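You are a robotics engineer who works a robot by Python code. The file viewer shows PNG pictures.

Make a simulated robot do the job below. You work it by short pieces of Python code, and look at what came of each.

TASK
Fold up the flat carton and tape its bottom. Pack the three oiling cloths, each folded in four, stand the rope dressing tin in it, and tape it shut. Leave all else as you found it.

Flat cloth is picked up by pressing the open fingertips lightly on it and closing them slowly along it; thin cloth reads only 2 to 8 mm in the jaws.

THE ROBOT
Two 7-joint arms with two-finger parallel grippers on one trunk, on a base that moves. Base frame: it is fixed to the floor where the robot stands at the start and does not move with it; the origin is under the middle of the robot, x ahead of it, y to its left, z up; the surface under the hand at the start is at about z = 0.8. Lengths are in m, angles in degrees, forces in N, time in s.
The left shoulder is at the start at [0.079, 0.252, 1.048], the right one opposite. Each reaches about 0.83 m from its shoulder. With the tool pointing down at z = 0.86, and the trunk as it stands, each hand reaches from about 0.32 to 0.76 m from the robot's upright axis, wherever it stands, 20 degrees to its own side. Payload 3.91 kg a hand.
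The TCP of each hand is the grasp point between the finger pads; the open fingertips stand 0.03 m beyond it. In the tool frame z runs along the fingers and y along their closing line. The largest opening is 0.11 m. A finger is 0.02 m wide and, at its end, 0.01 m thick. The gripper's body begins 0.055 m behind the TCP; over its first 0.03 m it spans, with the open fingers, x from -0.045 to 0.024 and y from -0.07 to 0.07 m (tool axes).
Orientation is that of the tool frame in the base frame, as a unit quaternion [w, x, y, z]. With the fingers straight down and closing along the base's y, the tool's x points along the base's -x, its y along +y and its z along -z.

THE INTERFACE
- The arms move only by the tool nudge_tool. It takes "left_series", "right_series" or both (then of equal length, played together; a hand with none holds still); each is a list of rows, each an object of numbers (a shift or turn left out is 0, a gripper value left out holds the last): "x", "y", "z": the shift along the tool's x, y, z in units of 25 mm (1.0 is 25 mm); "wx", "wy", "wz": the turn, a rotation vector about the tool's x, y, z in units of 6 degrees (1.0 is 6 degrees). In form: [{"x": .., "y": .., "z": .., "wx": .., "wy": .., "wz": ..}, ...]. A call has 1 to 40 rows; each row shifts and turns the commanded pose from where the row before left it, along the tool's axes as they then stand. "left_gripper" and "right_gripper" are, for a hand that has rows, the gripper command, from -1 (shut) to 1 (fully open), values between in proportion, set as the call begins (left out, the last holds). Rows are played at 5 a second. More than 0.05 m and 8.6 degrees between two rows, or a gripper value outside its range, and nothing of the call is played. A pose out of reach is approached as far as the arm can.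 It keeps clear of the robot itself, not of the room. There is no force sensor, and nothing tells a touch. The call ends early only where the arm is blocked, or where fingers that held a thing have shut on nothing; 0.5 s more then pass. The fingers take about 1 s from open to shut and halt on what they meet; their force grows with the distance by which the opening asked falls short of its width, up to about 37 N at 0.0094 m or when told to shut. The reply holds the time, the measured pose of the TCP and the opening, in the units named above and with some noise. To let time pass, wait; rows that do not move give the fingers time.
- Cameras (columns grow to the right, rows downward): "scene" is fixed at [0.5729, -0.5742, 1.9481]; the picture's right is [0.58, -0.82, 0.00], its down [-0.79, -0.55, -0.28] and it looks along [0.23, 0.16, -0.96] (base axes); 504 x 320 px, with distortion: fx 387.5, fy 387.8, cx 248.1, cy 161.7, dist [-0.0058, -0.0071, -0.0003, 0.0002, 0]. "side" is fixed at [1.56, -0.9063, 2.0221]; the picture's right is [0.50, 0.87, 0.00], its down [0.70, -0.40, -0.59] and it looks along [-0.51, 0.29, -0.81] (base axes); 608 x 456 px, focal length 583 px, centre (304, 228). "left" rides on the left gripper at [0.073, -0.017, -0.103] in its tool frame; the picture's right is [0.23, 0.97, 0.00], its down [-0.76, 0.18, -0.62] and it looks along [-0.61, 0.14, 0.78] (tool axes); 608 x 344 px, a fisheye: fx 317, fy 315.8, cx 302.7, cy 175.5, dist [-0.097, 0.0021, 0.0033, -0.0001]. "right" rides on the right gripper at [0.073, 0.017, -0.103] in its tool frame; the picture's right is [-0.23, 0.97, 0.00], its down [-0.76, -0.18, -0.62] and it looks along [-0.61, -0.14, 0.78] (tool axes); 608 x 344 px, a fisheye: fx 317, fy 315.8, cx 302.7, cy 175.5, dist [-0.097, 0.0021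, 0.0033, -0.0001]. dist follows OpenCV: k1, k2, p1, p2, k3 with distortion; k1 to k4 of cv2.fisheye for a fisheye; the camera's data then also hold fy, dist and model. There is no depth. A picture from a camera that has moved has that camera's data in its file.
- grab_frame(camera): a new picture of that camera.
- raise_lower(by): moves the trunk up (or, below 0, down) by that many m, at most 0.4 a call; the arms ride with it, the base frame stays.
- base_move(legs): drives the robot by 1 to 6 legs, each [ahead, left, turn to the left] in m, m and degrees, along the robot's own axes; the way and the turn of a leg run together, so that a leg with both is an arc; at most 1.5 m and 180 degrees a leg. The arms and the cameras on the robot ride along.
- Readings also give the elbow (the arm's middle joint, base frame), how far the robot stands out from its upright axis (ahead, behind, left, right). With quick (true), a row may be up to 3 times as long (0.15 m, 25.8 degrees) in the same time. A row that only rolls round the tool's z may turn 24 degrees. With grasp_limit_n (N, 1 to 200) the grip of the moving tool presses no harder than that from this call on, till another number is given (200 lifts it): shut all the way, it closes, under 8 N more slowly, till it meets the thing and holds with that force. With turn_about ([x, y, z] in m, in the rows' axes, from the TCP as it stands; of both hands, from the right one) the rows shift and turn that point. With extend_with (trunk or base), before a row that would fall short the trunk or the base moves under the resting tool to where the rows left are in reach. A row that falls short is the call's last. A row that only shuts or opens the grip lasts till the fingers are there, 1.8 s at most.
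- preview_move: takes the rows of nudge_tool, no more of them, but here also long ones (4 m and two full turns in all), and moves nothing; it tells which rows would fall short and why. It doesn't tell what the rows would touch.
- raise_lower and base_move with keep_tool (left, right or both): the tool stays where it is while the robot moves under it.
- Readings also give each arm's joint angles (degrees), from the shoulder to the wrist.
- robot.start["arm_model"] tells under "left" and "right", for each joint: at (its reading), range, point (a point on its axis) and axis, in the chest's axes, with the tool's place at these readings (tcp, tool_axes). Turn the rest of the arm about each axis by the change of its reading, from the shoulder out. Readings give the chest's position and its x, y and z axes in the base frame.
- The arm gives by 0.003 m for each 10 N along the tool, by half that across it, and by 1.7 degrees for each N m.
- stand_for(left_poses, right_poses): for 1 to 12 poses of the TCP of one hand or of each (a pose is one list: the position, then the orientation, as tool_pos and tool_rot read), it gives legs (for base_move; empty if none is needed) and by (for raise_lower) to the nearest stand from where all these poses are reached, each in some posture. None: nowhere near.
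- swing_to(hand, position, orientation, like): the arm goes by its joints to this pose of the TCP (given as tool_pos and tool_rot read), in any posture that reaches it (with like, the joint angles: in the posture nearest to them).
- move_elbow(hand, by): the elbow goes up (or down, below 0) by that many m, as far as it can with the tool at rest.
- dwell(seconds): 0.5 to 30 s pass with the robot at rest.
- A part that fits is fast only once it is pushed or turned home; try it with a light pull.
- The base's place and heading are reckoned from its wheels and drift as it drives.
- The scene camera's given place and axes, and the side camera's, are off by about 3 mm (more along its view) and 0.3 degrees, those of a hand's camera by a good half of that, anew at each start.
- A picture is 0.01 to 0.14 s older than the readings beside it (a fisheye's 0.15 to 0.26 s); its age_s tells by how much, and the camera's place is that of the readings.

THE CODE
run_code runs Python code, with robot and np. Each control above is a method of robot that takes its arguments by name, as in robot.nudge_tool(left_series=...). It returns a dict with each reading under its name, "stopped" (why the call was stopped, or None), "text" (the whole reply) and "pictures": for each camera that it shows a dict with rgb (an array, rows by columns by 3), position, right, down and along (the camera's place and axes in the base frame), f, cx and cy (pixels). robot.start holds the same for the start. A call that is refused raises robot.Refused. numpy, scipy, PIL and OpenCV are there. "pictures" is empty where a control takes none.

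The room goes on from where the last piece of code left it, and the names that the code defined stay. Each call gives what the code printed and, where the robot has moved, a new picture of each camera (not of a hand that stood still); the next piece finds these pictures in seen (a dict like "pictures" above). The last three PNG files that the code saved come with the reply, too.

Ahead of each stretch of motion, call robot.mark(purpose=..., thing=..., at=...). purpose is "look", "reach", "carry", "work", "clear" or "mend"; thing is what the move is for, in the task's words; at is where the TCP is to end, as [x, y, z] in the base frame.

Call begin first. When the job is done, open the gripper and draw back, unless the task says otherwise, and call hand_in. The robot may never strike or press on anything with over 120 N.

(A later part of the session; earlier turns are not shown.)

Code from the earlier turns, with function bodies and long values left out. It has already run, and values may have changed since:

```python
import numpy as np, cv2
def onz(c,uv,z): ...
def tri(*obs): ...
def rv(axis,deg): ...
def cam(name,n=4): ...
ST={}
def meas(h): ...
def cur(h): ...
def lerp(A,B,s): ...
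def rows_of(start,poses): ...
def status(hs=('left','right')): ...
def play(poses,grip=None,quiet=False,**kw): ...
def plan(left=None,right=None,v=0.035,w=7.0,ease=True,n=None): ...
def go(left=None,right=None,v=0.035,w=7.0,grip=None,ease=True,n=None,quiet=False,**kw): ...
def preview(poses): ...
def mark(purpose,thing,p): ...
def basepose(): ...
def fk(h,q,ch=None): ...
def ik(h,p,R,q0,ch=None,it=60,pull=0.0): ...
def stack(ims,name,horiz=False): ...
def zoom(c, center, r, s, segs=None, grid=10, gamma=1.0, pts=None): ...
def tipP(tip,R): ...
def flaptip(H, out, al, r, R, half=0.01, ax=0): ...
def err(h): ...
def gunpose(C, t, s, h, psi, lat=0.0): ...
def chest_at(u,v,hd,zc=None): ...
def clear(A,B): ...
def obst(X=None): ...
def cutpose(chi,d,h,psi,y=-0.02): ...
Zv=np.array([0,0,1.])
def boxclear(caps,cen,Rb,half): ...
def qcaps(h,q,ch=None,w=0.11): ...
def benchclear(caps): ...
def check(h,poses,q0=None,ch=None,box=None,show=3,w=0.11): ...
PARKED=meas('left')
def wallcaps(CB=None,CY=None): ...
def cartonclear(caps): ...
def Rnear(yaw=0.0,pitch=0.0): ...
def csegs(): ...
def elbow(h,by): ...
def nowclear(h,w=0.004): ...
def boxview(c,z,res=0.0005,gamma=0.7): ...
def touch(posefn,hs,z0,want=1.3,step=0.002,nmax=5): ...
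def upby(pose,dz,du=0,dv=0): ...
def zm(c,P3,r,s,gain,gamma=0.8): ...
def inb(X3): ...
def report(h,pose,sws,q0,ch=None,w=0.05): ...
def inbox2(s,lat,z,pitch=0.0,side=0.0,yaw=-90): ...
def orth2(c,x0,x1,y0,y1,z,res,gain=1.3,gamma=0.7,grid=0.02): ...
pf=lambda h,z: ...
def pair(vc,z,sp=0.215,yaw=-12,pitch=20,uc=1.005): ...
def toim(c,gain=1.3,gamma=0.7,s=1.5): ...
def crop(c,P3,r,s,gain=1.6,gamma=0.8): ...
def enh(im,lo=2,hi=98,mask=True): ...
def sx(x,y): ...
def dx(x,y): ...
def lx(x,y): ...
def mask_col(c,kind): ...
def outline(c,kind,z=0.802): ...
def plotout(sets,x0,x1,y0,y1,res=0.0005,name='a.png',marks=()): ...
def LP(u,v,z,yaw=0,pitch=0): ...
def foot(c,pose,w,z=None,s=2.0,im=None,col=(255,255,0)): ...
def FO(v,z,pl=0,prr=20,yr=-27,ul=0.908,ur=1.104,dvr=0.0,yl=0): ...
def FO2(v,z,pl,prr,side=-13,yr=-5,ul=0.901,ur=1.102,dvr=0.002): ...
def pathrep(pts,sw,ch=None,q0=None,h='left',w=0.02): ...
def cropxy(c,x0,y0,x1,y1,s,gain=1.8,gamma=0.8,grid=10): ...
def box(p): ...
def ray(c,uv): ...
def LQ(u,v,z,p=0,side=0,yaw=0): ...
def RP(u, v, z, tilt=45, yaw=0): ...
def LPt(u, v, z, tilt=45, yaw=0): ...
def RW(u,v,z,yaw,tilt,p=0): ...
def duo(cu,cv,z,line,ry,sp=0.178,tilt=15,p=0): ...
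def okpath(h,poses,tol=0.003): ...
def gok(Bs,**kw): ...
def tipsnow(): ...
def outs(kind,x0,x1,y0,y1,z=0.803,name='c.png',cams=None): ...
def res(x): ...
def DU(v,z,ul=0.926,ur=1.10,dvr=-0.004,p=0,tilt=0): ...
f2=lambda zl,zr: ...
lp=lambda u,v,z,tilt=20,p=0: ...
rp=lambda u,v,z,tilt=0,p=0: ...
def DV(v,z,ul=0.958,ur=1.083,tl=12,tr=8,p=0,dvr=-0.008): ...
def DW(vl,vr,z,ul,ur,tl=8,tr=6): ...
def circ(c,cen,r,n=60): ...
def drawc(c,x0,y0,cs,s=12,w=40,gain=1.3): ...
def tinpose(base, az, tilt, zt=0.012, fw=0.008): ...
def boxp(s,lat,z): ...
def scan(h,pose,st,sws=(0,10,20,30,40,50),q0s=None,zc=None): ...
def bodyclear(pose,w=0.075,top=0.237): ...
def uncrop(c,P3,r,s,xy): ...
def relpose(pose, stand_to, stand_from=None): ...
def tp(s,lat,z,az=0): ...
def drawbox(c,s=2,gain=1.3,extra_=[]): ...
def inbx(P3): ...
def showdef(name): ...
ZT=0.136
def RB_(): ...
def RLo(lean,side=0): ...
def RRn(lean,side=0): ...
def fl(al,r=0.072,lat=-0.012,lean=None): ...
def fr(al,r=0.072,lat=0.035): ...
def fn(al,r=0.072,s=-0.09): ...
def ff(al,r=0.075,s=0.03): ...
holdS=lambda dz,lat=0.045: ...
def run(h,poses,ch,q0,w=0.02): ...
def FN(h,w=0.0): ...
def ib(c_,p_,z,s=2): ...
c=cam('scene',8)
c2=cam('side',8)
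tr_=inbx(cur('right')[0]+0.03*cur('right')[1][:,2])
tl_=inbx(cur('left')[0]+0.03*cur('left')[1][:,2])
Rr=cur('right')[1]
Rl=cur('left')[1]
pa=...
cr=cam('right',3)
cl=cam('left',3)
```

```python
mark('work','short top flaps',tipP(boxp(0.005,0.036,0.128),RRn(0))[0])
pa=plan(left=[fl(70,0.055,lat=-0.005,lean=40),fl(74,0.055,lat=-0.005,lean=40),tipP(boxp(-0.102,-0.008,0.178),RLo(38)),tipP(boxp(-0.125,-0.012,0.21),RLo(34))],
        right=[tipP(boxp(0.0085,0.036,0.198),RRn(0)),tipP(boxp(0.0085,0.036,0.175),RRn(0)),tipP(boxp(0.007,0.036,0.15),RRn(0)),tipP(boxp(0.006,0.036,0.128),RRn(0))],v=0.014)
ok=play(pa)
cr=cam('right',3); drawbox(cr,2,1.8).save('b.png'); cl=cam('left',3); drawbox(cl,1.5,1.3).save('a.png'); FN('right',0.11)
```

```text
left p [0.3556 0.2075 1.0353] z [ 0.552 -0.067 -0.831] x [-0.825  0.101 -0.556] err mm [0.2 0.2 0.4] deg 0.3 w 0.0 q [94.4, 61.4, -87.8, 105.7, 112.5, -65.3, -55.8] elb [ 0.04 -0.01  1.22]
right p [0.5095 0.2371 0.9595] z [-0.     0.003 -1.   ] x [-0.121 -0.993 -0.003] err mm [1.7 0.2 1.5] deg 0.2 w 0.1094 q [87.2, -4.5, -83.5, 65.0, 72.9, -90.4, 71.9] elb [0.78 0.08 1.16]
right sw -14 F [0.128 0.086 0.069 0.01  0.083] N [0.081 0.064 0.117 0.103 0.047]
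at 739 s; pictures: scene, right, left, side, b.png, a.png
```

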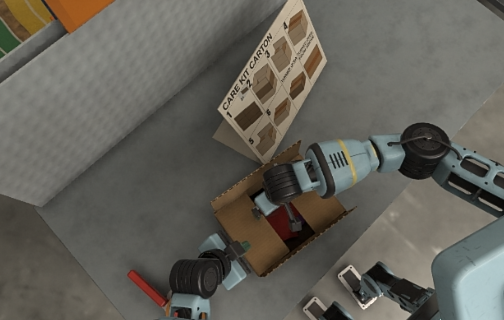

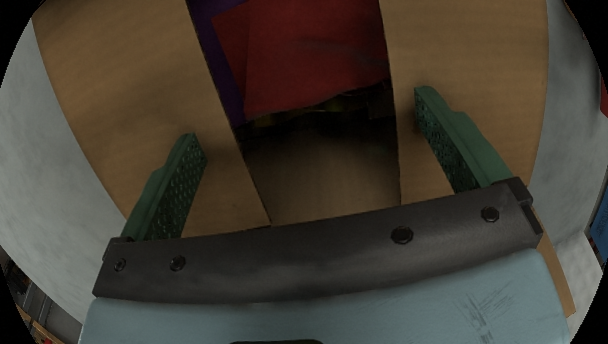

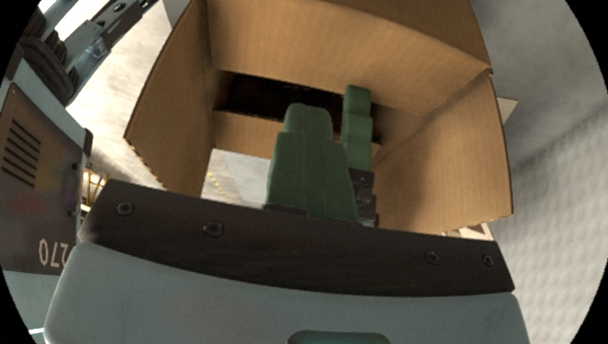

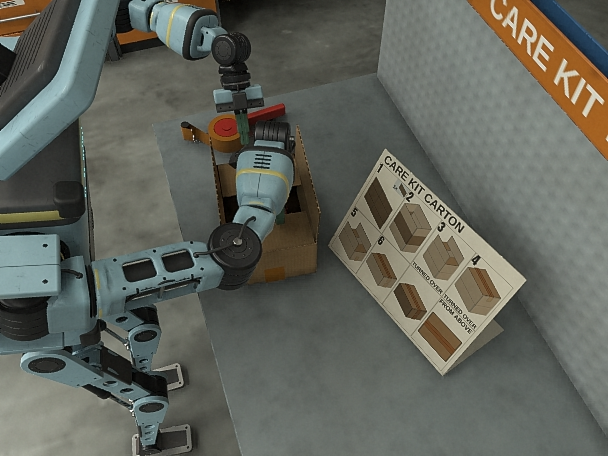

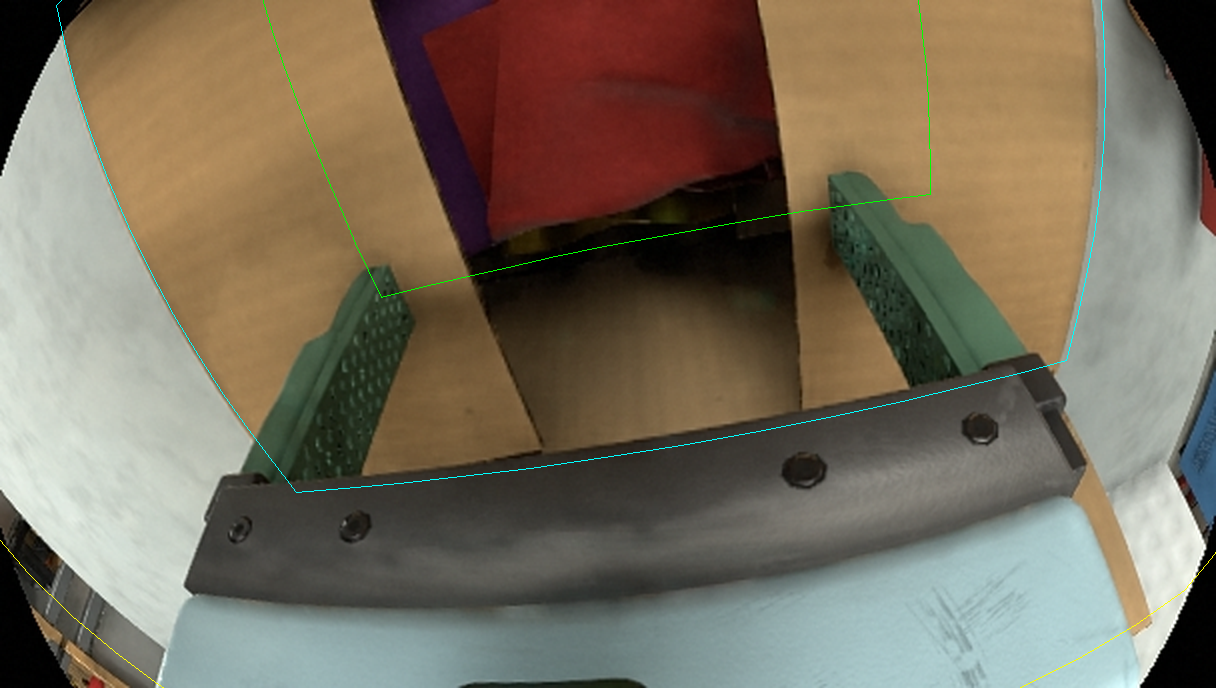

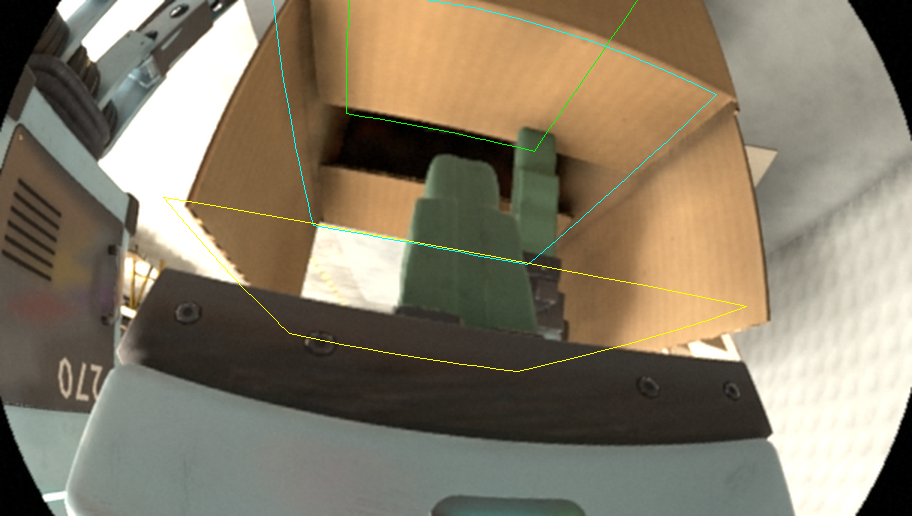

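```python
def fn(al,r=0.072,s=-0.072,lean=38): return flaptip(boxp(s,-0.0955,ZT+0.002),RB_()@[0,-1,0],al,r,RLo(lean),ax=1,half=0.008)
pts_=[tipP(boxp(-0.125,-0.035,0.262),RLo(34)),tipP(boxp(-0.095,-0.115,0.268),RLo(36)),tipP(boxp(-0.075,-0.13,0.23),RLo(38))]+[fn(a) for a in (0,15,30,45,60,75,86)]
pa=plan(left=pts_,v=0.018)
preview(pa)
q=np.array(ST['left_joint angles']); cpr=qcaps('right',np.array(ST['right_joint angles']),None,0.11); m=[]
for P_ in pa['left']:
    q,e=ik('left',*P_,q,pull=0.1); cp=qcaps('left',q,None,0.0); m.append((round(clear(cp,cpr),3),round(float(boxclear(cp,*wallcaps()[0]).min()),3),int(q[3]),round(float(e),3)))
print(m)
print([round(float(cartonclear(qcaps('left',ik('left',*P_,np.array(ST['left_joint angles']))[0],None,0.0)[4:])[0]),3) for P_ in pa['left'][:12]])
```

```text
every row is in reach
[(np.float64(0.055), 0.068, 106, 0.0), (np.float64(0.057), 0.084, 108, 0.0), (np.float64(0.062), 0.101, 110, 0.0), (np.float64(0.069), 0.115, 112, 0.0), (np.float64(0.077), 0.125, 116, 0.0), (np.float64(0.08), 0.135, 120, 0.0), (np.float64(0.08), 0.147, 124, 0.0), (np.float64(0.083), 0.159, 127, 0.0), (np.float64(0.084), 0.164, 130, 0.0), (np.float64(0.083), 0.16, 131, 0.0), (np.float64(0.085), 0.157, 132, 0.0), (np.float64(0.076), 0.142, 130, 0.0), (np.float64(0.067), 0.125, 127, 0.0), (np.float64(0.056), 0.109, 123, 0.0), (np.float64(0.044), 0.092, 120, 0.0), (np.float64(0.033), 0.075, 116, 0.0), (np.float64(0.023), 0.058, 113, 0.0), (np.float64(0.016), 0.043, 110, 0.0), (np.float64(0.012), 0.033, 107, 0.0), (np.float64(0.011), 0.03, 106, 0.0)]
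[-0.008, 0.001, 0.016, 0.028, 0.031, 0.03, 0.026, 0.027, 0.023, 0.013, 0.011, 0.0]
at 739 s; pictures: scene, side
```

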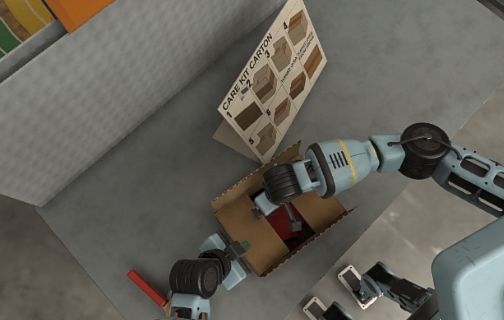

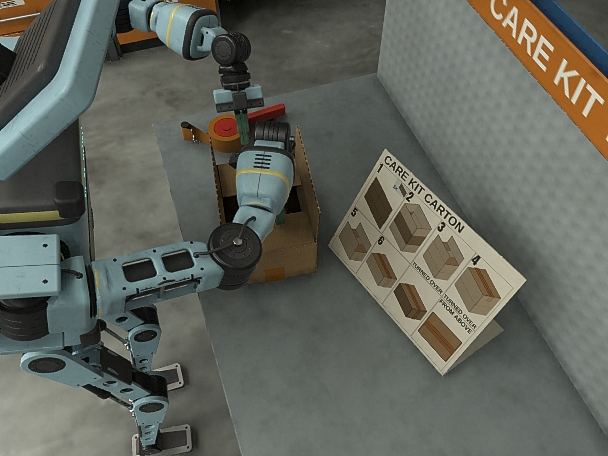

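```python
mark('work','near long top flap',fn(86)[0])
pa=plan(left=pts_[:3]+[fn(a) for a in (0,12,25,40)],v=0.018)
ok=play(pa); status(['right'])
if ok and np.linalg.norm(err('left'))<5:
    cr=cam('right',2); drawbox(cr,2,1.8).save('b.png'); cl=cam('left',2); drawbox(cl,1.5,1.3).save('a.png')
```

```text
left p [0.4015 0.1568 1.0243] z [ 0.611 -0.081 -0.788] x [-0.782  0.097 -0.616] err mm [ 0.5 -1.1  2.3] deg 0.3 w 0.0 q [91.8, 62.0, -89.3, 116.6, 109.4, -56.5, -48.2] elb [ 0.04 -0.01  1.21]
right p [0.51   0.2377 0.9589] z [ 0.003  0.006 -1.   ] x [-0.124 -0.992 -0.006] err mm [2.1 0.8 0.9] deg 0.4 w 0.1098 q [87.9, -4.5, -84.9, 64.7, 74.0, -89.4, 72.0] elb [0.77 0.08 1.16]
at 743 s; pictures: scene, left, side, b.png, a.png
```

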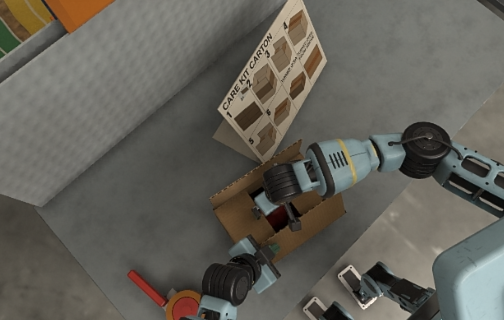

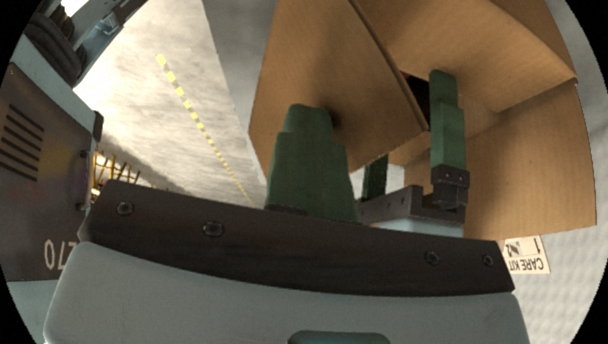

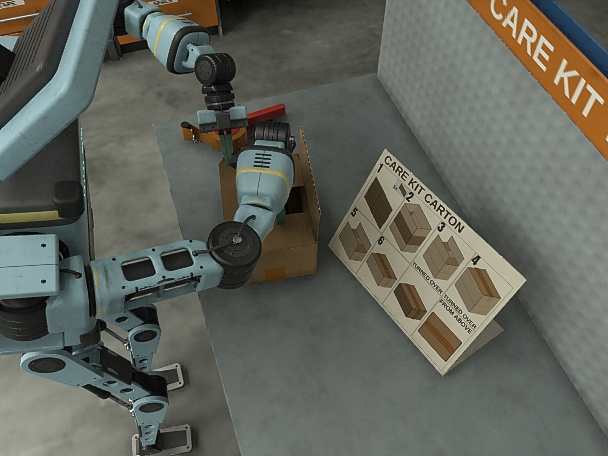

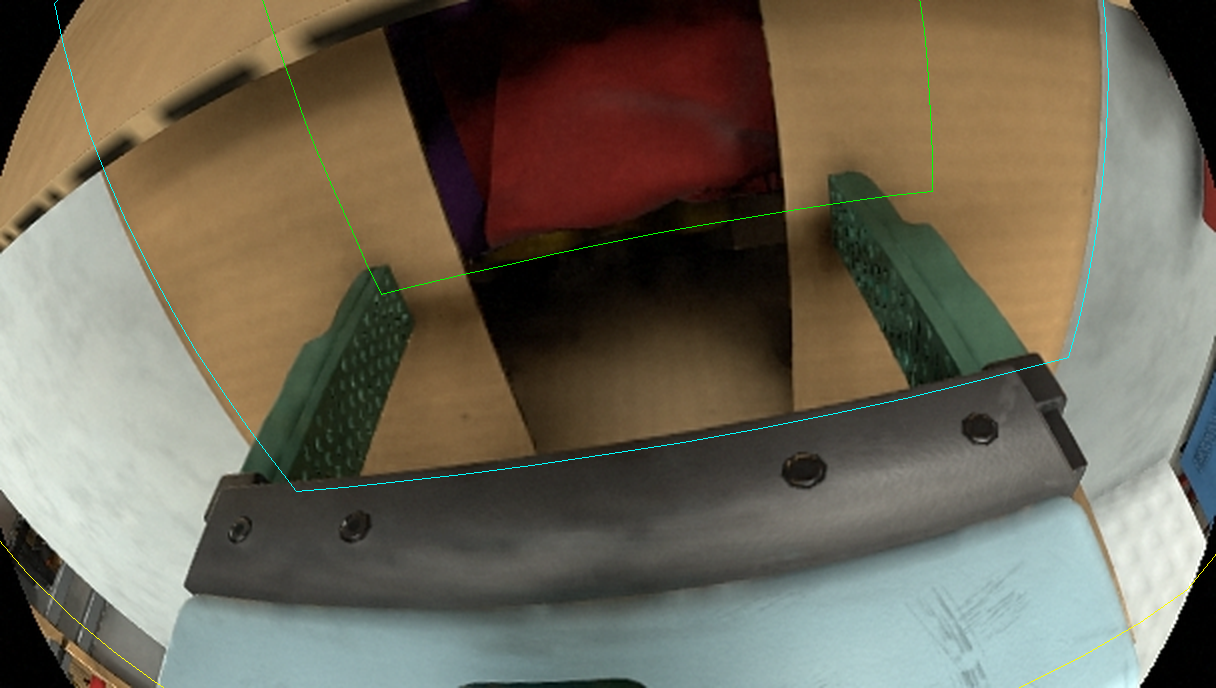

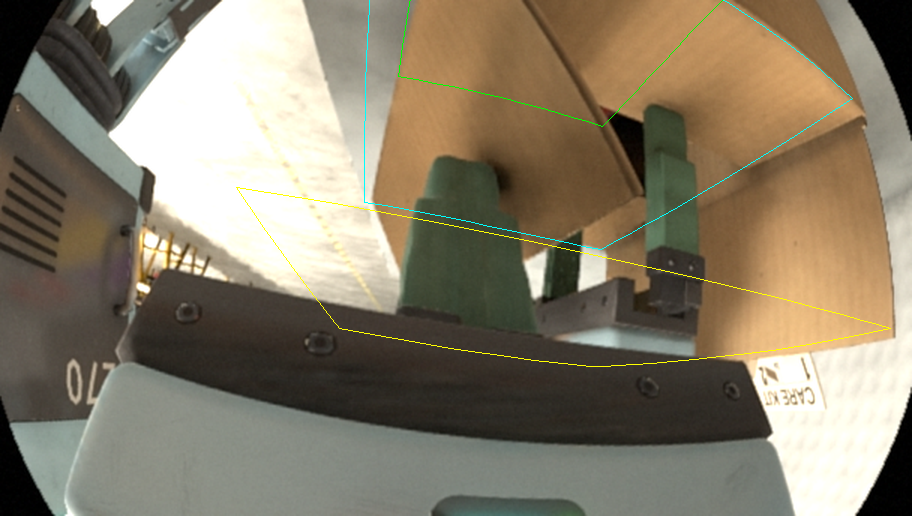

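```python
ok=go(left=[fn(a) for a in (52,64,76,87)],v=0.014); status(['right'])
cr=cam('right',2); drawbox(cr,2,1.8).save('b.png'); cl=cam('left',2); drawbox(cl,1.5,1.3).save('a.png')
```

```text
left p [0.407  0.1894 0.9707] z [ 0.614 -0.079 -0.785] x [-0.779  0.099 -0.619] err mm [2.2 0.  2.9] deg 0.4 w 0.0 q [88.3, 56.7, -92.4, 107.0, 109.5, -52.6, -55.4] elb [0.06 0.01 1.19]
right p [0.51   0.2375 0.9588] z [-0.     0.006 -1.   ] x [-0.124 -0.992 -0.006] err mm [2.1 0.6 0.8] deg 0.3 w 0.1094 q [88.2, -4.4, -84.8, 65.2, 74.0, -89.6, 72.3] elb [0.78 0.08 1.16]
at 745 s; pictures: scene, left, side, b.png, a.png
```

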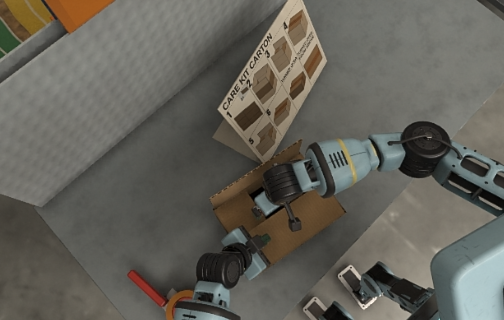

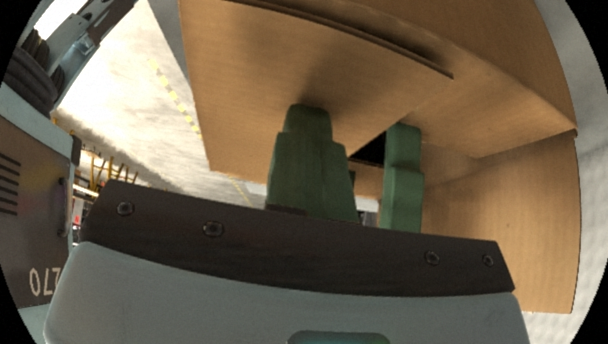

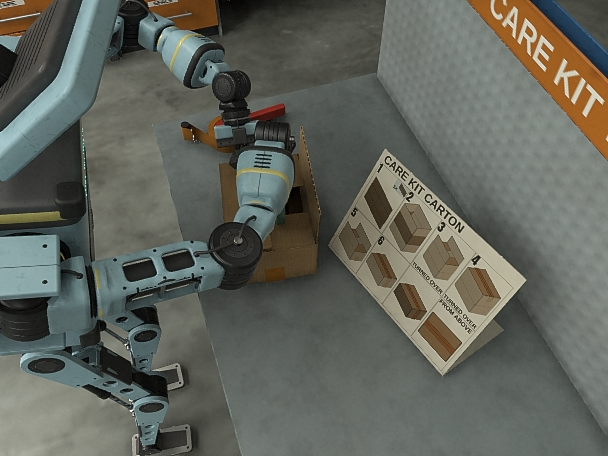

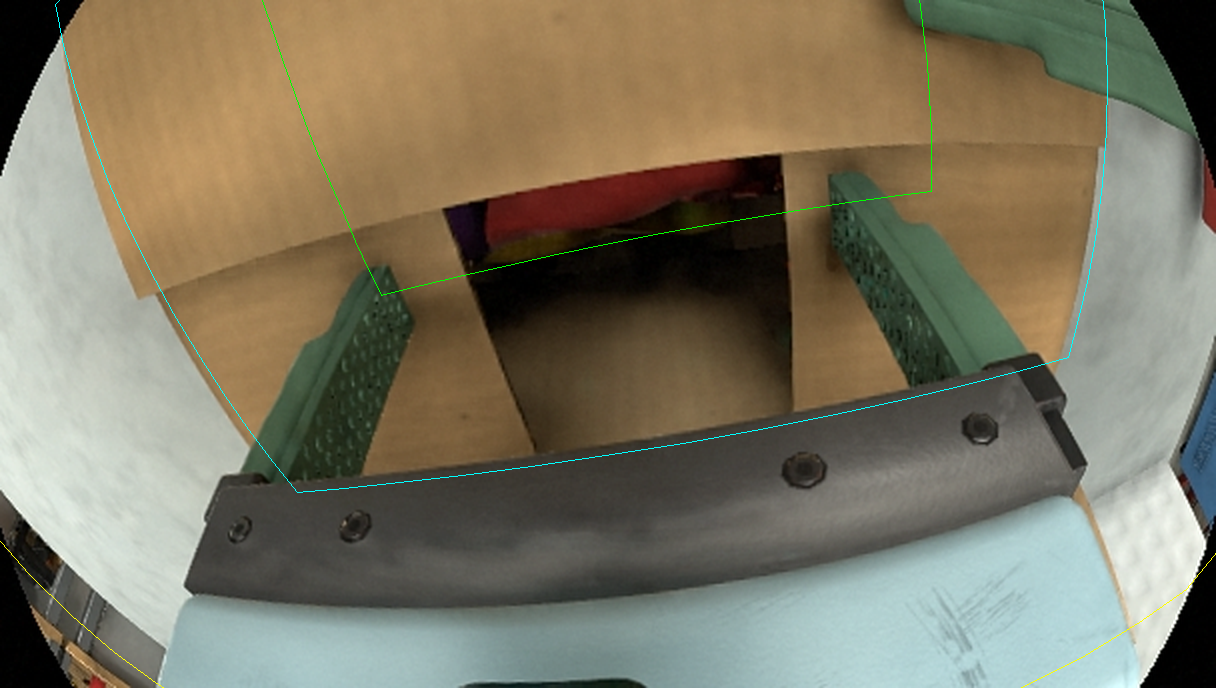

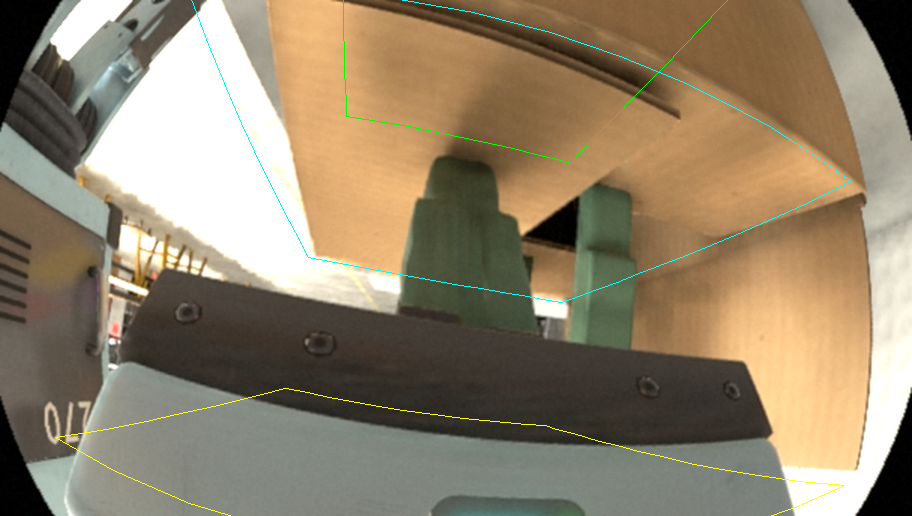

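```python
def ff(al,r=0.075,s=0.008): return flaptip(boxp(s,0.103,ZT+0.002),RB_()@[0,1,0],al,r,RRn(0,-12))
pL=upby(cur('left'),-0.009)
rp_=[tipP(boxp(0.006,0.037,0.19),RRn(0)),tipP(boxp(0.008,0.06,0.262),RRn(0,-8)),tipP(boxp(0.008,0.135,0.266),RRn(0,-12)),tipP(boxp(0.008,0.142,0.225),RRn(0,-12))]+[ff(a) for a in (0,12,25,40)]
mark('work','near long top flap',pL[0])
go(left=[pL],v=0.008)
pa=plan(right=rp_,v=0.022)
txt=robot.preview_move(right_series=rows_of(cur('right'),pa['right']))['text']; print(txt)
check('right',pa['right'],show=4,w=0.11)
if 'every row' in txt:
    mark('work','far long top flap',ff(90)[0])
    ok=play(pa); status(['left'])
    cr=cam('right',2); drawbox(cr,2,1.8).save('b.png'); cl=cam('left',2); drawbox(cl,1.5,1.3).save('a.png')
```

```text
left p [0.4068 0.1896 0.9667] z [ 0.619 -0.075 -0.782] x [-0.775  0.099 -0.624] err mm [1.9 0.2 7.9] deg 0.6 w 0.0 q [87.6, 56.5, -92.2, 106.5, 109.6, -52.2, -56.2] elb [0.06 0.01 1.18]
every row is in reach
r 0 [ 91.  -5. -88.  65.  78. -88.  73.] card 0.157 bench 0.138  
r 4 [105.  -4. -93.  68.  90. -87.  75.] card 0.188 bench 0.221  
r 8 [111.  -6. -96.  58.  91. -85.  68.] card 0.162 bench 0.264  
r 12 [104.  -9. -94.  50.  83. -82.  63.] card 0.116 bench 0.221  
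r 16 [104.  -3. -96.  73.  81. -83.  80.] card 0.166 bench 0.202  
right p [0.5147 0.257  1.0335] z [ 0.024  0.213 -0.977] x [-0.126 -0.969 -0.214] err mm [ 2.3 -0.3  1.7] deg 0.5 w 0.1094 q [95.1, -2.1, -83.3, 73.6, 68.7, -91.8, 77.9] elb [0.79 0.09 1.2 ]
left p [0.4068 0.1896 0.9667] z [ 0.621 -0.077 -0.78 ] x [-0.774  0.098 -0.626] err mm [1.9 0.2 7.9] deg 0.7 w 0.0 q [87.5, 56.5, -92.2, 106.3, 109.8, -52.3, -56.4] elb [0.06 0.01 1.18]
at 749 s; pictures: scene, right, left, side, b.png, a.png
```

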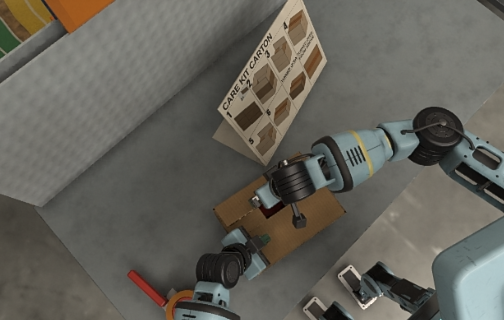

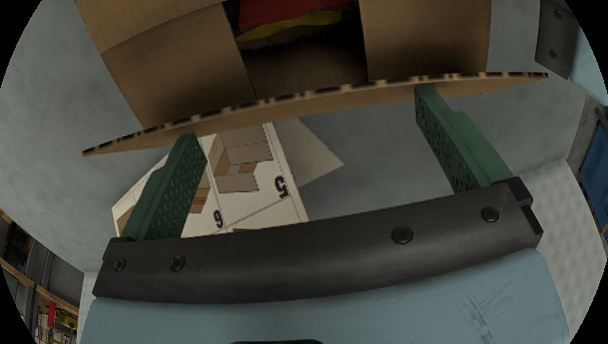

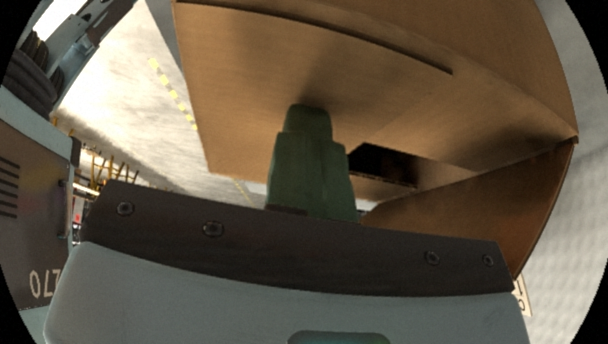

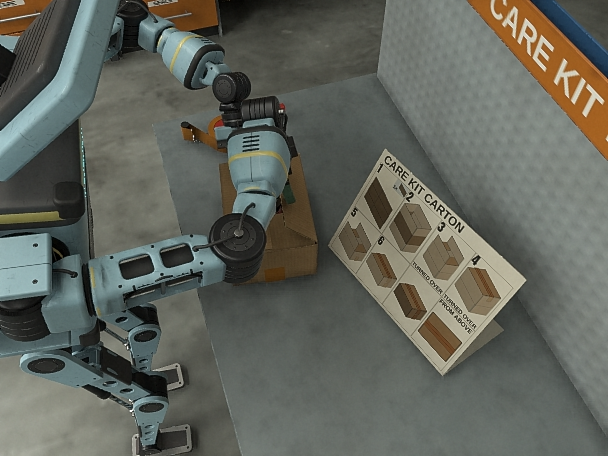

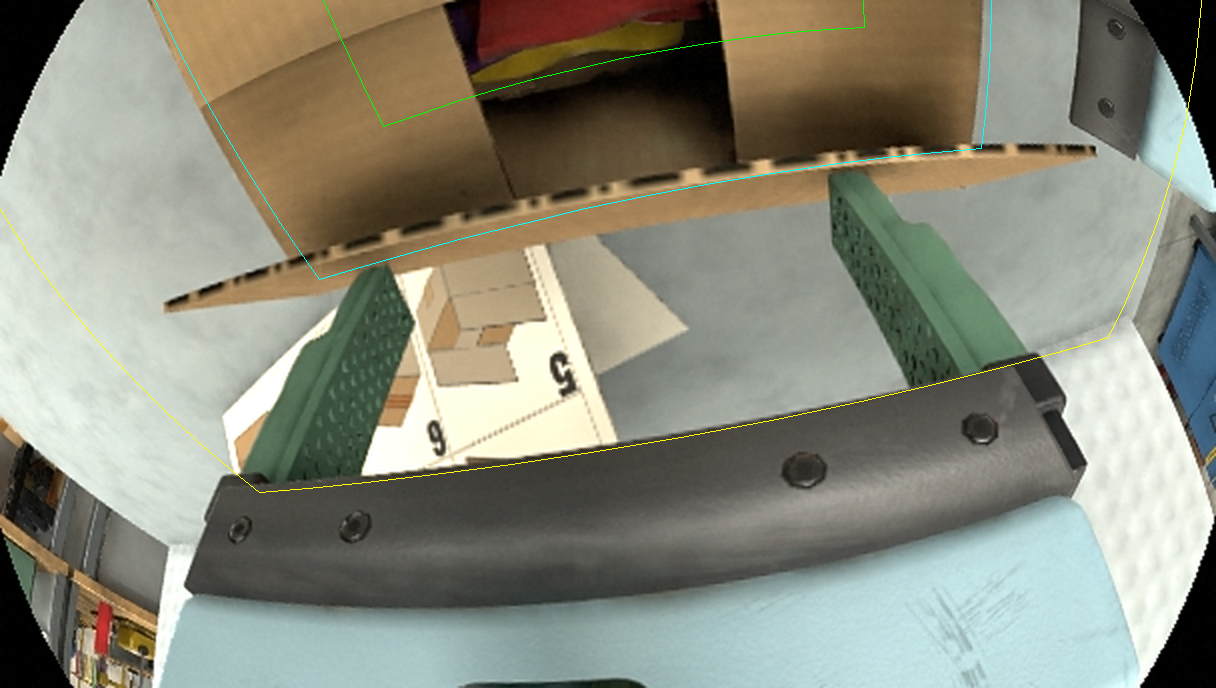

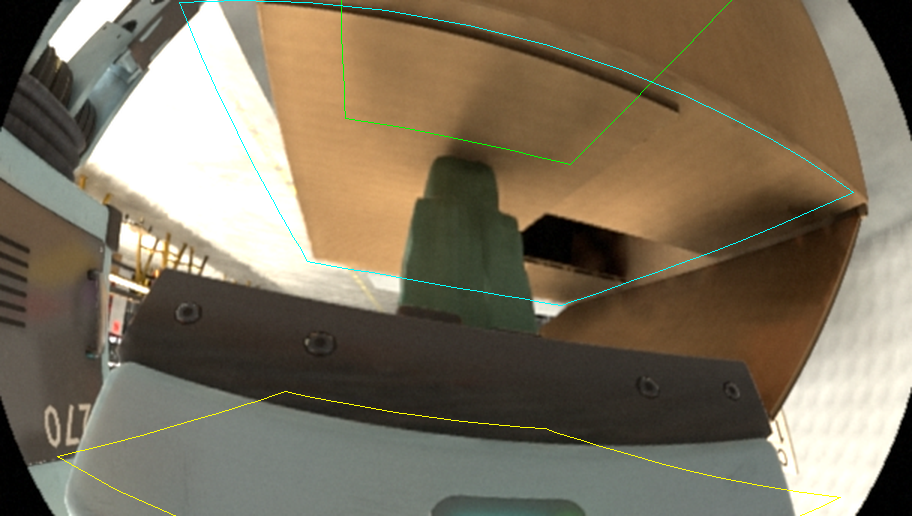

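```python
tl_=cur('left')[0]+0.03*cur('left')[1][:,2]
Ln=tipP(tl_+[0,0,0.005],RLo(36,-16))
# body corners of the left hand against the far flap's sweep
def sweep(P_):
    pts_=np.array([[x,y,z] for x in np.linspace(-0.045,0.024,8) for y in (-0.07,0.07) for z in (-0.055,-0.085)]); Q_=np.array([inbx(P_[0]+P_[1]@p_) for p_ in pts_])
    Q_=Q_[Q_[:,0]>-0.145]; return np.hypot(Q_[:,1]-0.106,Q_[:,2]-0.139).min()
print(sweep(meas('left')),sweep(Ln))
ql,e=ik('left',*Ln,np.array(ST['left_joint angles'])); qr,e2=ik('right',*ff(91),np.array(ST['right_joint angles']))
print(ql.round(),e,clear(qcaps('left',ql,None,0.0),qcaps('right',qr,None,0.11)))
if sweep(Ln)>0.11:
    go(left=[Ln],w=5)
    ok=go(right=[ff(a) for a in (52,64,76,85,92)],v=0.014); status(['left'])
    cr=cam('right',2); drawbox(cr,2,1.8).save('b.png'); cl=cam('left',2); drawbox(cl,1.5,1.3).save('a.png')
```

```text
0.08128751722747996 0.10648339322005111
[ 88.  62. -96. 117.  90. -39. -49.] 6.100175599679281e-07 0.007342191343732082
at 749 s; pictures: none, as the robot has not moved
```

```python
Ln=tipP(tl_+[0,0,0.0055],RLo(37,-20)); print(sweep(Ln))
mark('work','far long top flap',ff(92,s=0.011)[0])
go(left=[Ln],w=5)
ok=go(right=[ff(a,s=0.011) for a in (52,64,76,85,92)],v=0.014); status(['left'])
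cr=cam('right',2); drawbox(cr,2,1.8).save('b.png'); cl=cam('left',2); drawbox(cl,1.5,1.3).save('a.png')
```

```text
0.1118613544118474
left p [0.4057 0.1806 0.9659] z [ 0.637  0.192 -0.747] x [-0.762  0.304 -0.572] err mm [ 1.4 -0.6  2.7] deg 0.5 w 0.0 q [85.1, 63.2, -93.6, 119.3, 85.9, -36.8, -49.3] elb [ 0.04 -0.02  1.18]
right p [0.5126 0.2213 0.9696] z [ 0.032  0.208 -0.978] x [-0.113 -0.971 -0.21 ] err mm [ 1.5 -0.8  1.1] deg 0.5 w 0.1094 q [89.5, -0.5, -88.4, 80.4, 64.8, -88.6, 83.9] elb [0.8  0.08 1.16]
left p [0.4057 0.1806 0.9658] z [ 0.637  0.192 -0.747] x [-0.762  0.304 -0.572] err mm [ 1.4 -0.6  2.6] deg 0.5 w 0.0 q [85.1, 63.2, -93.6, 119.2, 85.9, -36.8, -49.4] elb [ 0.04 -0.02  1.18]
at 752 s; pictures: scene, right, left, side, b.png, a.png
```

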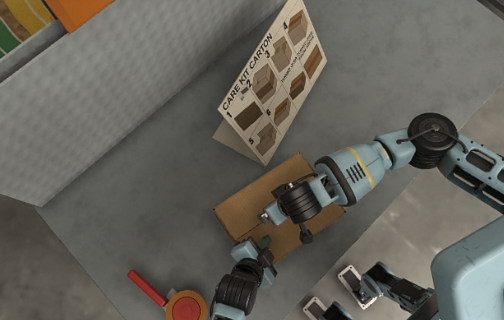

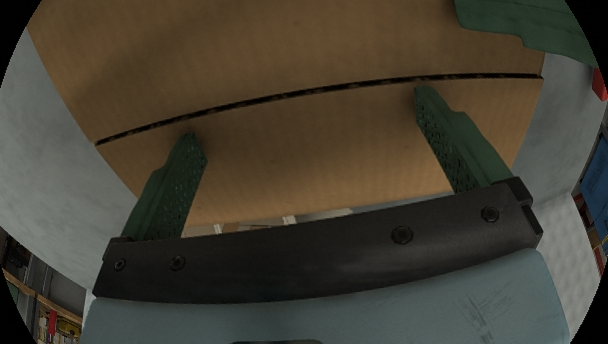

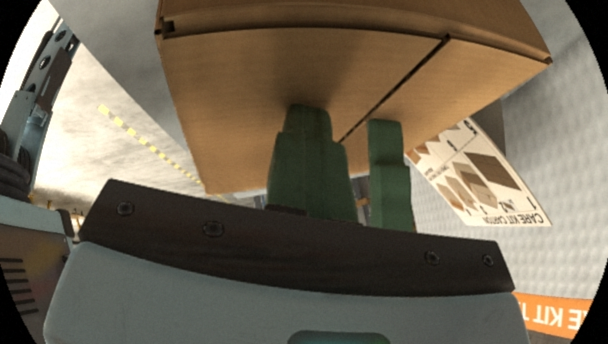

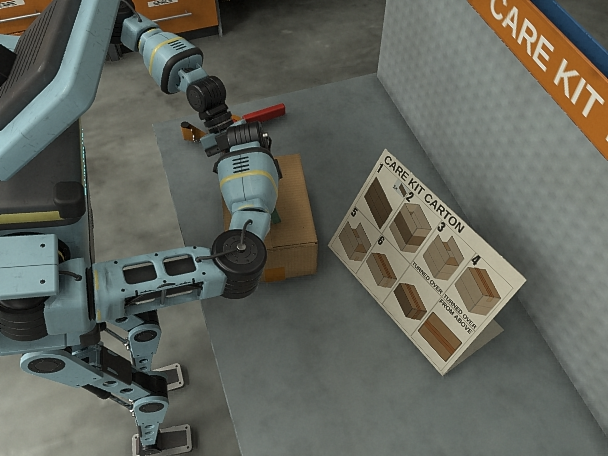

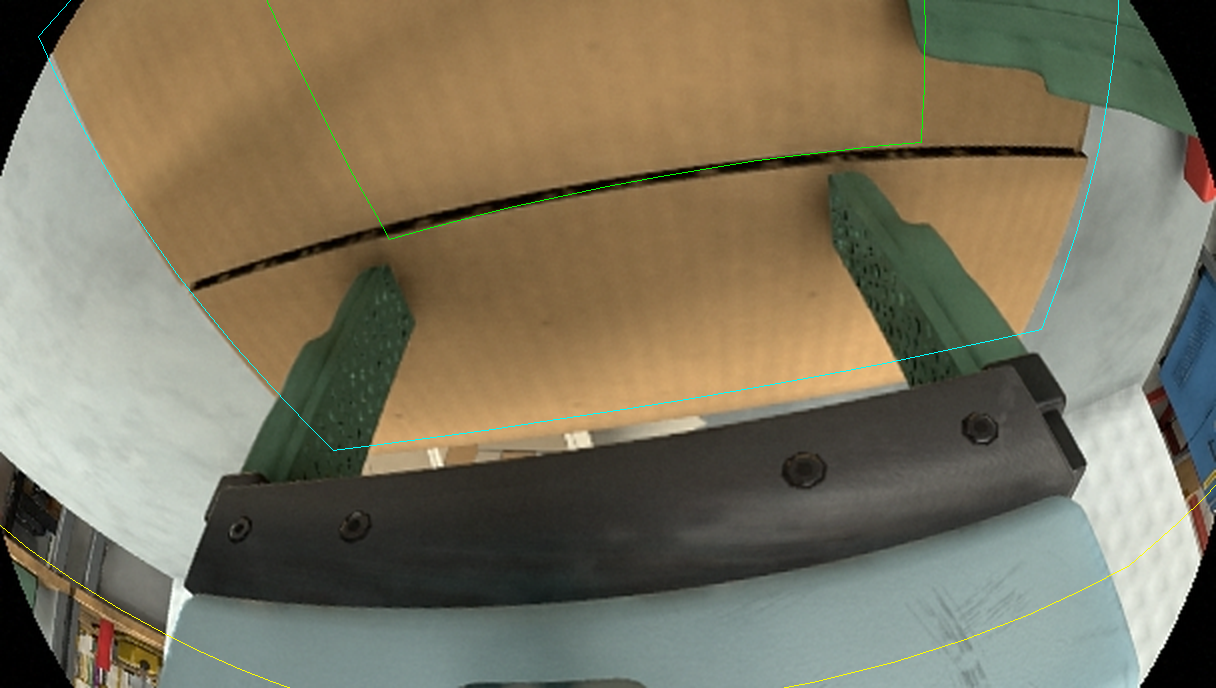

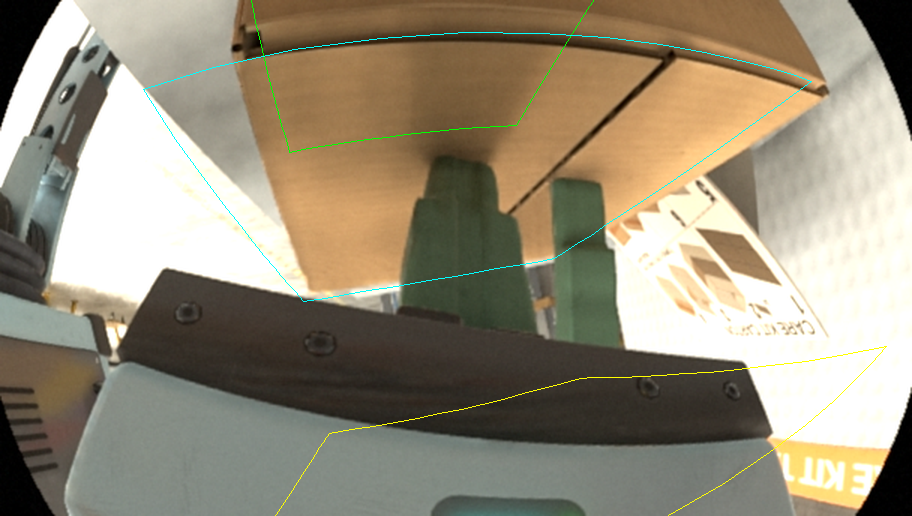

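```python
c=cam('scene',10); c2=cam('side',10); cl=cam('left',5); cr=cam('right',5)
stack([zoom(c,(282,212),(80,70),6,None,10,0.7),zoom(c2,(268,215),(62,75),5.6,None,10,0.7)],'a.png',True)
print('R cam seam',ib(cr,(192,289),0.14),ib(cr,(1085,152),0.14),'far crease L',ib(cr,(1020,335),0.138))
print('L cam seam',ib(cl,(672,53),0.14,1.5),ib(cl,(512,212),0.14,1.5),'corners',ib(cl,(238,62),0.138,1.5),ib(cl,(828,93),0.138,1.5),ib(cl,(308,291),0.138,1.5))
```

```text
R cam seam [0.134 0.004] [-0.129  0.015] far crease L [-0.127  0.099]
L cam seam [-0.14   0.018] [-0.019  0.012] corners [-0.14  -0.078] [-0.136  0.12 ] [ 0.096 -0.091]
at 752 s; pictures: a.png
```

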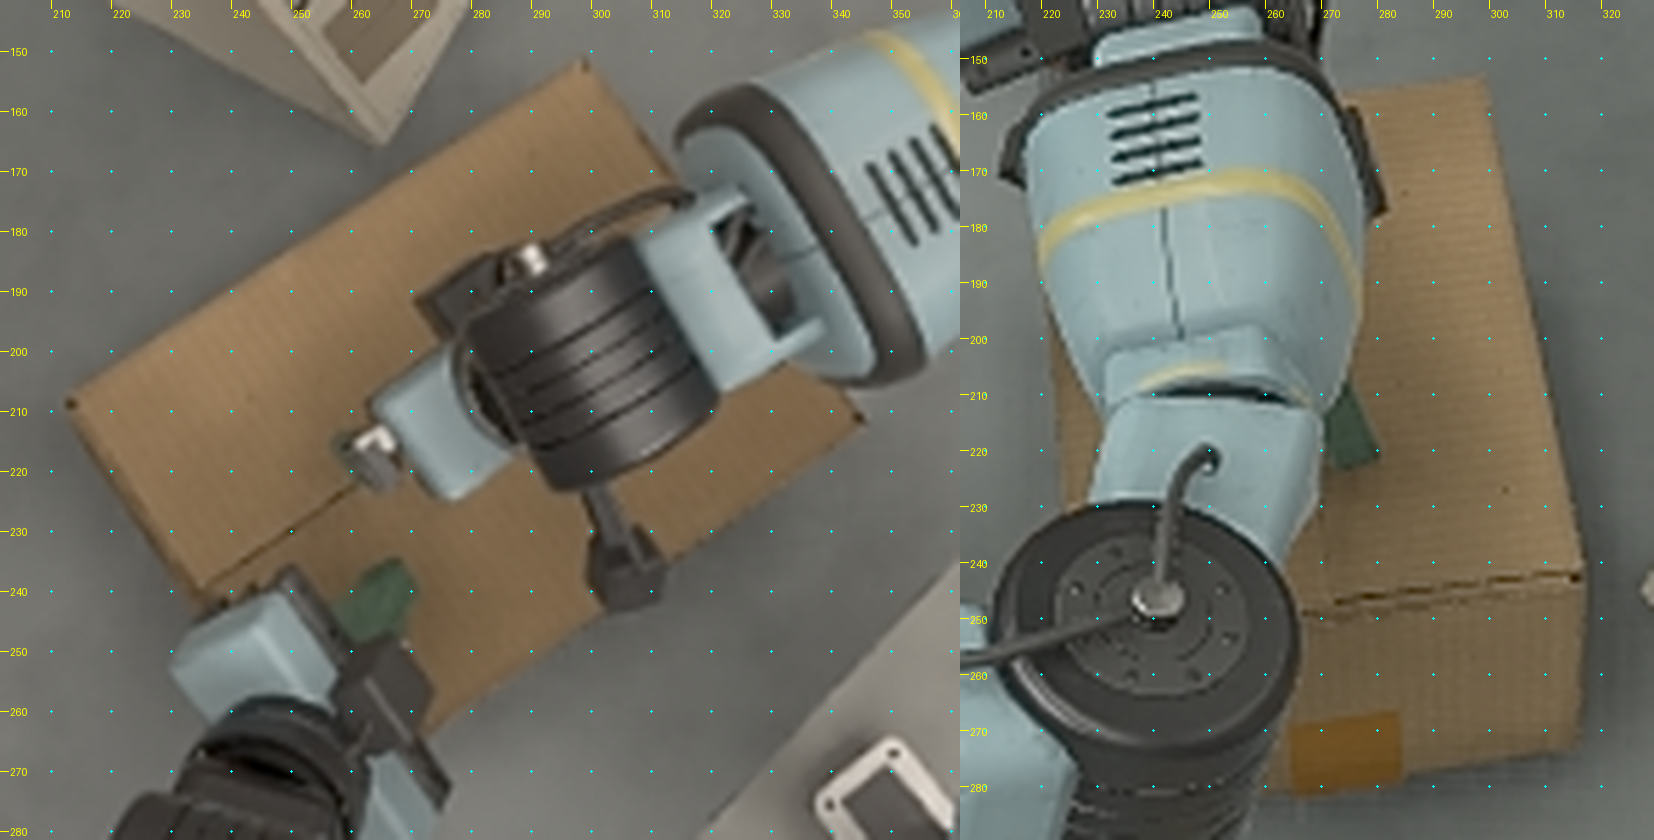

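```python
pts_=[onz(c,p_,0.934) for p_ in ((213.5,208.8),(299,152.3),(344.8,211.2))]; print(np.round(pts_,4),onz(c,(234.8,239.3),0.938),tri((c,(299,152.3)),(c2,(315.5,242.5))))
cen=(pts_[0]+pts_[2])/2; d_=pts_[1]-pts_[0]; print(cen,np.degrees(np.arctan2(d_[1],d_[0])),np.linalg.norm(d_),np.linalg.norm(pts_[1]-pts_[2]))
CB=np.array([cen[0],cen[1],0.8]); CY=float(np.degrees(np.arctan2(d_[1],d_[0])))
C=CB+[0,0,0.138]; t=-(rv(Zv,CY)@[1,0,0]); cvec=np.cross(t,Zv)
Cprev=np.array([0.671,0.187,1.038])
ph_start=[(-0.10,0.125,100),(-0.18,0.085,108),(-0.185,0.02,118),(-0.175,-0.05,125),(-0.151,-0.05,125),(-0.151,-0.008,120),(-0.142,0.012,111),(-0.128,0.007,103),(-0.122,0.007,86),(-0.06,0.007,80),(0,0.007,73),(0.06,0.007,65),(0.125,0.007,55),(0.148,0.005,32),(0.162,-0.008,2),(0.156,-0.05,0)]
def cutseq(dh=0.0): return [cutpose(0,0.04,-0.068+dh,20,0),cutpose(25,0.040,-0.08+dh,27,-0.008),cutpose(50,0.040,-0.09+dh,38,-0.015),cutpose(72,0.040,-0.10+dh,52),cutpose(88,0.039,-0.105+dh,65),cutpose(88,0.039,-0.115+dh,85)]
def sim(h,poses,ch,q,w,step=4,show=True):
    prev=None
    for P_ in poses:
        if prev is not None:
            for k in range(1,step): q,e=ik(h,*lerp(prev,P_,k/step),q,ch,pull=0.1)
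        q,e=ik(h,*P_,q,ch,it=150,pull=0.1); prev=P_
        cp=qcaps(h,q,ch,w)
        if show: print('  ',h[0],q.round().astype(int),'e%.3f'%e,'bench %.3f card %.3f box %.3f'%(benchclear(cp).min(),clear(cp,obst()),boxclear(cp[:6],CB+[0,0,0.069],rv(Zv,CY),np.array([0.142,0.102,0.069])).min()),'elb',fk(h,q,ch)[2][3].round(2))
    return q
ST1=(0.85,-0.172,131); NOW=(*basepose()[0],basepose()[1]); print(NOW)
chN=chest_at(*NOW)
q=np.array(ST['left_joint angles']); carry=relpose(gunpose(C,t,*ph_start[0]),ST1); print('carry',carry[0],carry[1][:,2])
q=sim('left',[cur('left'),upby(cur('left'),0.1,-0.03,-0.02),upby(PARKED,0.1),PARKED,upby(PARKED,0.08),lerp(upby(PARKED,0.2),carry,0.5),carry],chN,q,0.03,8)
q1=sim('left',[gunpose(C,t,*g) for g in ph_start],chest_at(*ST1),q,0.022)
```

```text
[[0.3754 0.3327 0.934 ]
 [0.6496 0.2846 0.934 ]
 [0.6194 0.0884 0.934 ]] [0.3613 0.236  0.938 ] (array([0.6507, 0.2844, 0.9303]), np.float64(0.0006089969572854859))
[0.4974 0.2105 0.934 ] -9.94647087111495 0.27839531551148816 0.1985274158972335
(np.float64(0.5575196950550575), np.float64(-0.24599324221242957), np.float64(86.52487374005375))
carry [0.6609 0.1351 1.2508] [0.7988 0.4984 0.3368]
   l [ 84  63 -92 119  85 -37 -49] e0.000 bench 0.131 card 0.237 box 0.037 elb [ 0.04 -0.02  1.18]
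   l [ 87  72 -78 128  96 -50 -50] e0.000 bench 0.231 card 0.301 box 0.141 elb [ 0.01 -0.06  1.21]
   l [ 78  68 -78  90  70 -62  34] e0.000 bench 0.108 card 0.382 box 0.174 elb [ 0.02 -0.05  1.18]
   l [ 67  62 -77  80  65 -51  33] e0.000 bench 0.008 card 0.378 box 0.157 elb [ 0.04 -0.04  1.14]
   l [ 71  67 -72  89  67 -61  33] e0.000 bench 0.088 card 0.381 box 0.167 elb [ 0.02 -0.05  1.16]
   l [ 72  68 -60 140  32 -53  65] e0.000 bench 0.302 card 0.288 box 0.168 elb [ 0.02 -0.05  1.17]
   l [ 66  21 -66 130 -21 -39  59] e0.000 bench 0.195 card 0.352 box 0.116 elb [0.23 0.06 1.05]
   l [ 66  21 -66 130 -21 -39  59] e0.000 bench 0.253 card 0.352 box 0.184 elb [ 0.4  -0.18  1.05]
   l [ 58  10 -78 130 -35 -46  50] e0.000 bench 0.201 card 0.369 box 0.145 elb [ 0.47 -0.16  1.01]
   l [ 49  11 -85 123 -52 -37  49] e0.000 bench 0.169 card 0.342 box 0.123 elb [ 0.49 -0.19  0.97]
   l [ 39  12 -84 113 -76 -26  60] e0.000 bench 0.113 card 0.302 box 0.101 elb [ 0.52 -0.24  0.94]
   l [ 38  15 -81 113 -77 -23  63] e0.000 bench 0.113 card 0.292 box 0.077 elb [ 0.51 -0.25  0.94]
   l [ 43  15 -80 120 -59 -27  53] e0.000 bench 0.152 card 0.315 box 0.083 elb [ 0.49 -0.23  0.96]
   l [ 46  16 -75 124 -50 -29  56] e0.000 bench 0.172 card 0.321 box 0.088 elb [ 0.47 -0.22  0.97]
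   l [ 44  18 -68 123 -47 -25  62] e0.000 bench 0.175 card 0.307 box 0.077 elb [ 0.47 -0.24  0.96]
   l [ 41  20 -58 123 -40 -23  73] e0.000 bench 0.180 card 0.286 box 0.080 elb [ 0.47 -0.25  0.96]
   l [ 42  24 -50 117 -34 -14  80] e0.000 bench 0.185 card 0.267 box 0.082 elb [ 0.45 -0.26  0.98]
   l [ 45  26 -43 108 -27  -5  86] e0.000 bench 0.187 card 0.270 box 0.085 elb [ 0.43 -0.27  0.99]
   l [ 50  28 -40  95 -18   3  90] e0.000 bench 0.190 card 0.288 box 0.086 elb [ 0.41 -0.26  1.01]
   l [ 58  28 -41  76 -10  14  96] e0.000 bench 0.193 card 0.334 box 0.085 elb [ 0.39 -0.24  1.04]
   l [ 69  26 -51  51   3  23 111] e0.000 bench 0.177 card 0.367 box 0.087 elb [ 0.38 -0.2   1.08]
   l [  80    9 -128    4   69   43  141] e0.028 bench 0.088 card 0.381 box 0.081 elb [ 0.43 -0.11  1.09]
   l [  77    8 -131    4   75   44  139] e0.043 bench 0.049 card 0.366 box 0.051 elb [ 0.44 -0.12  1.07]
at 752 s; pictures: none, as the robot has not moved
```

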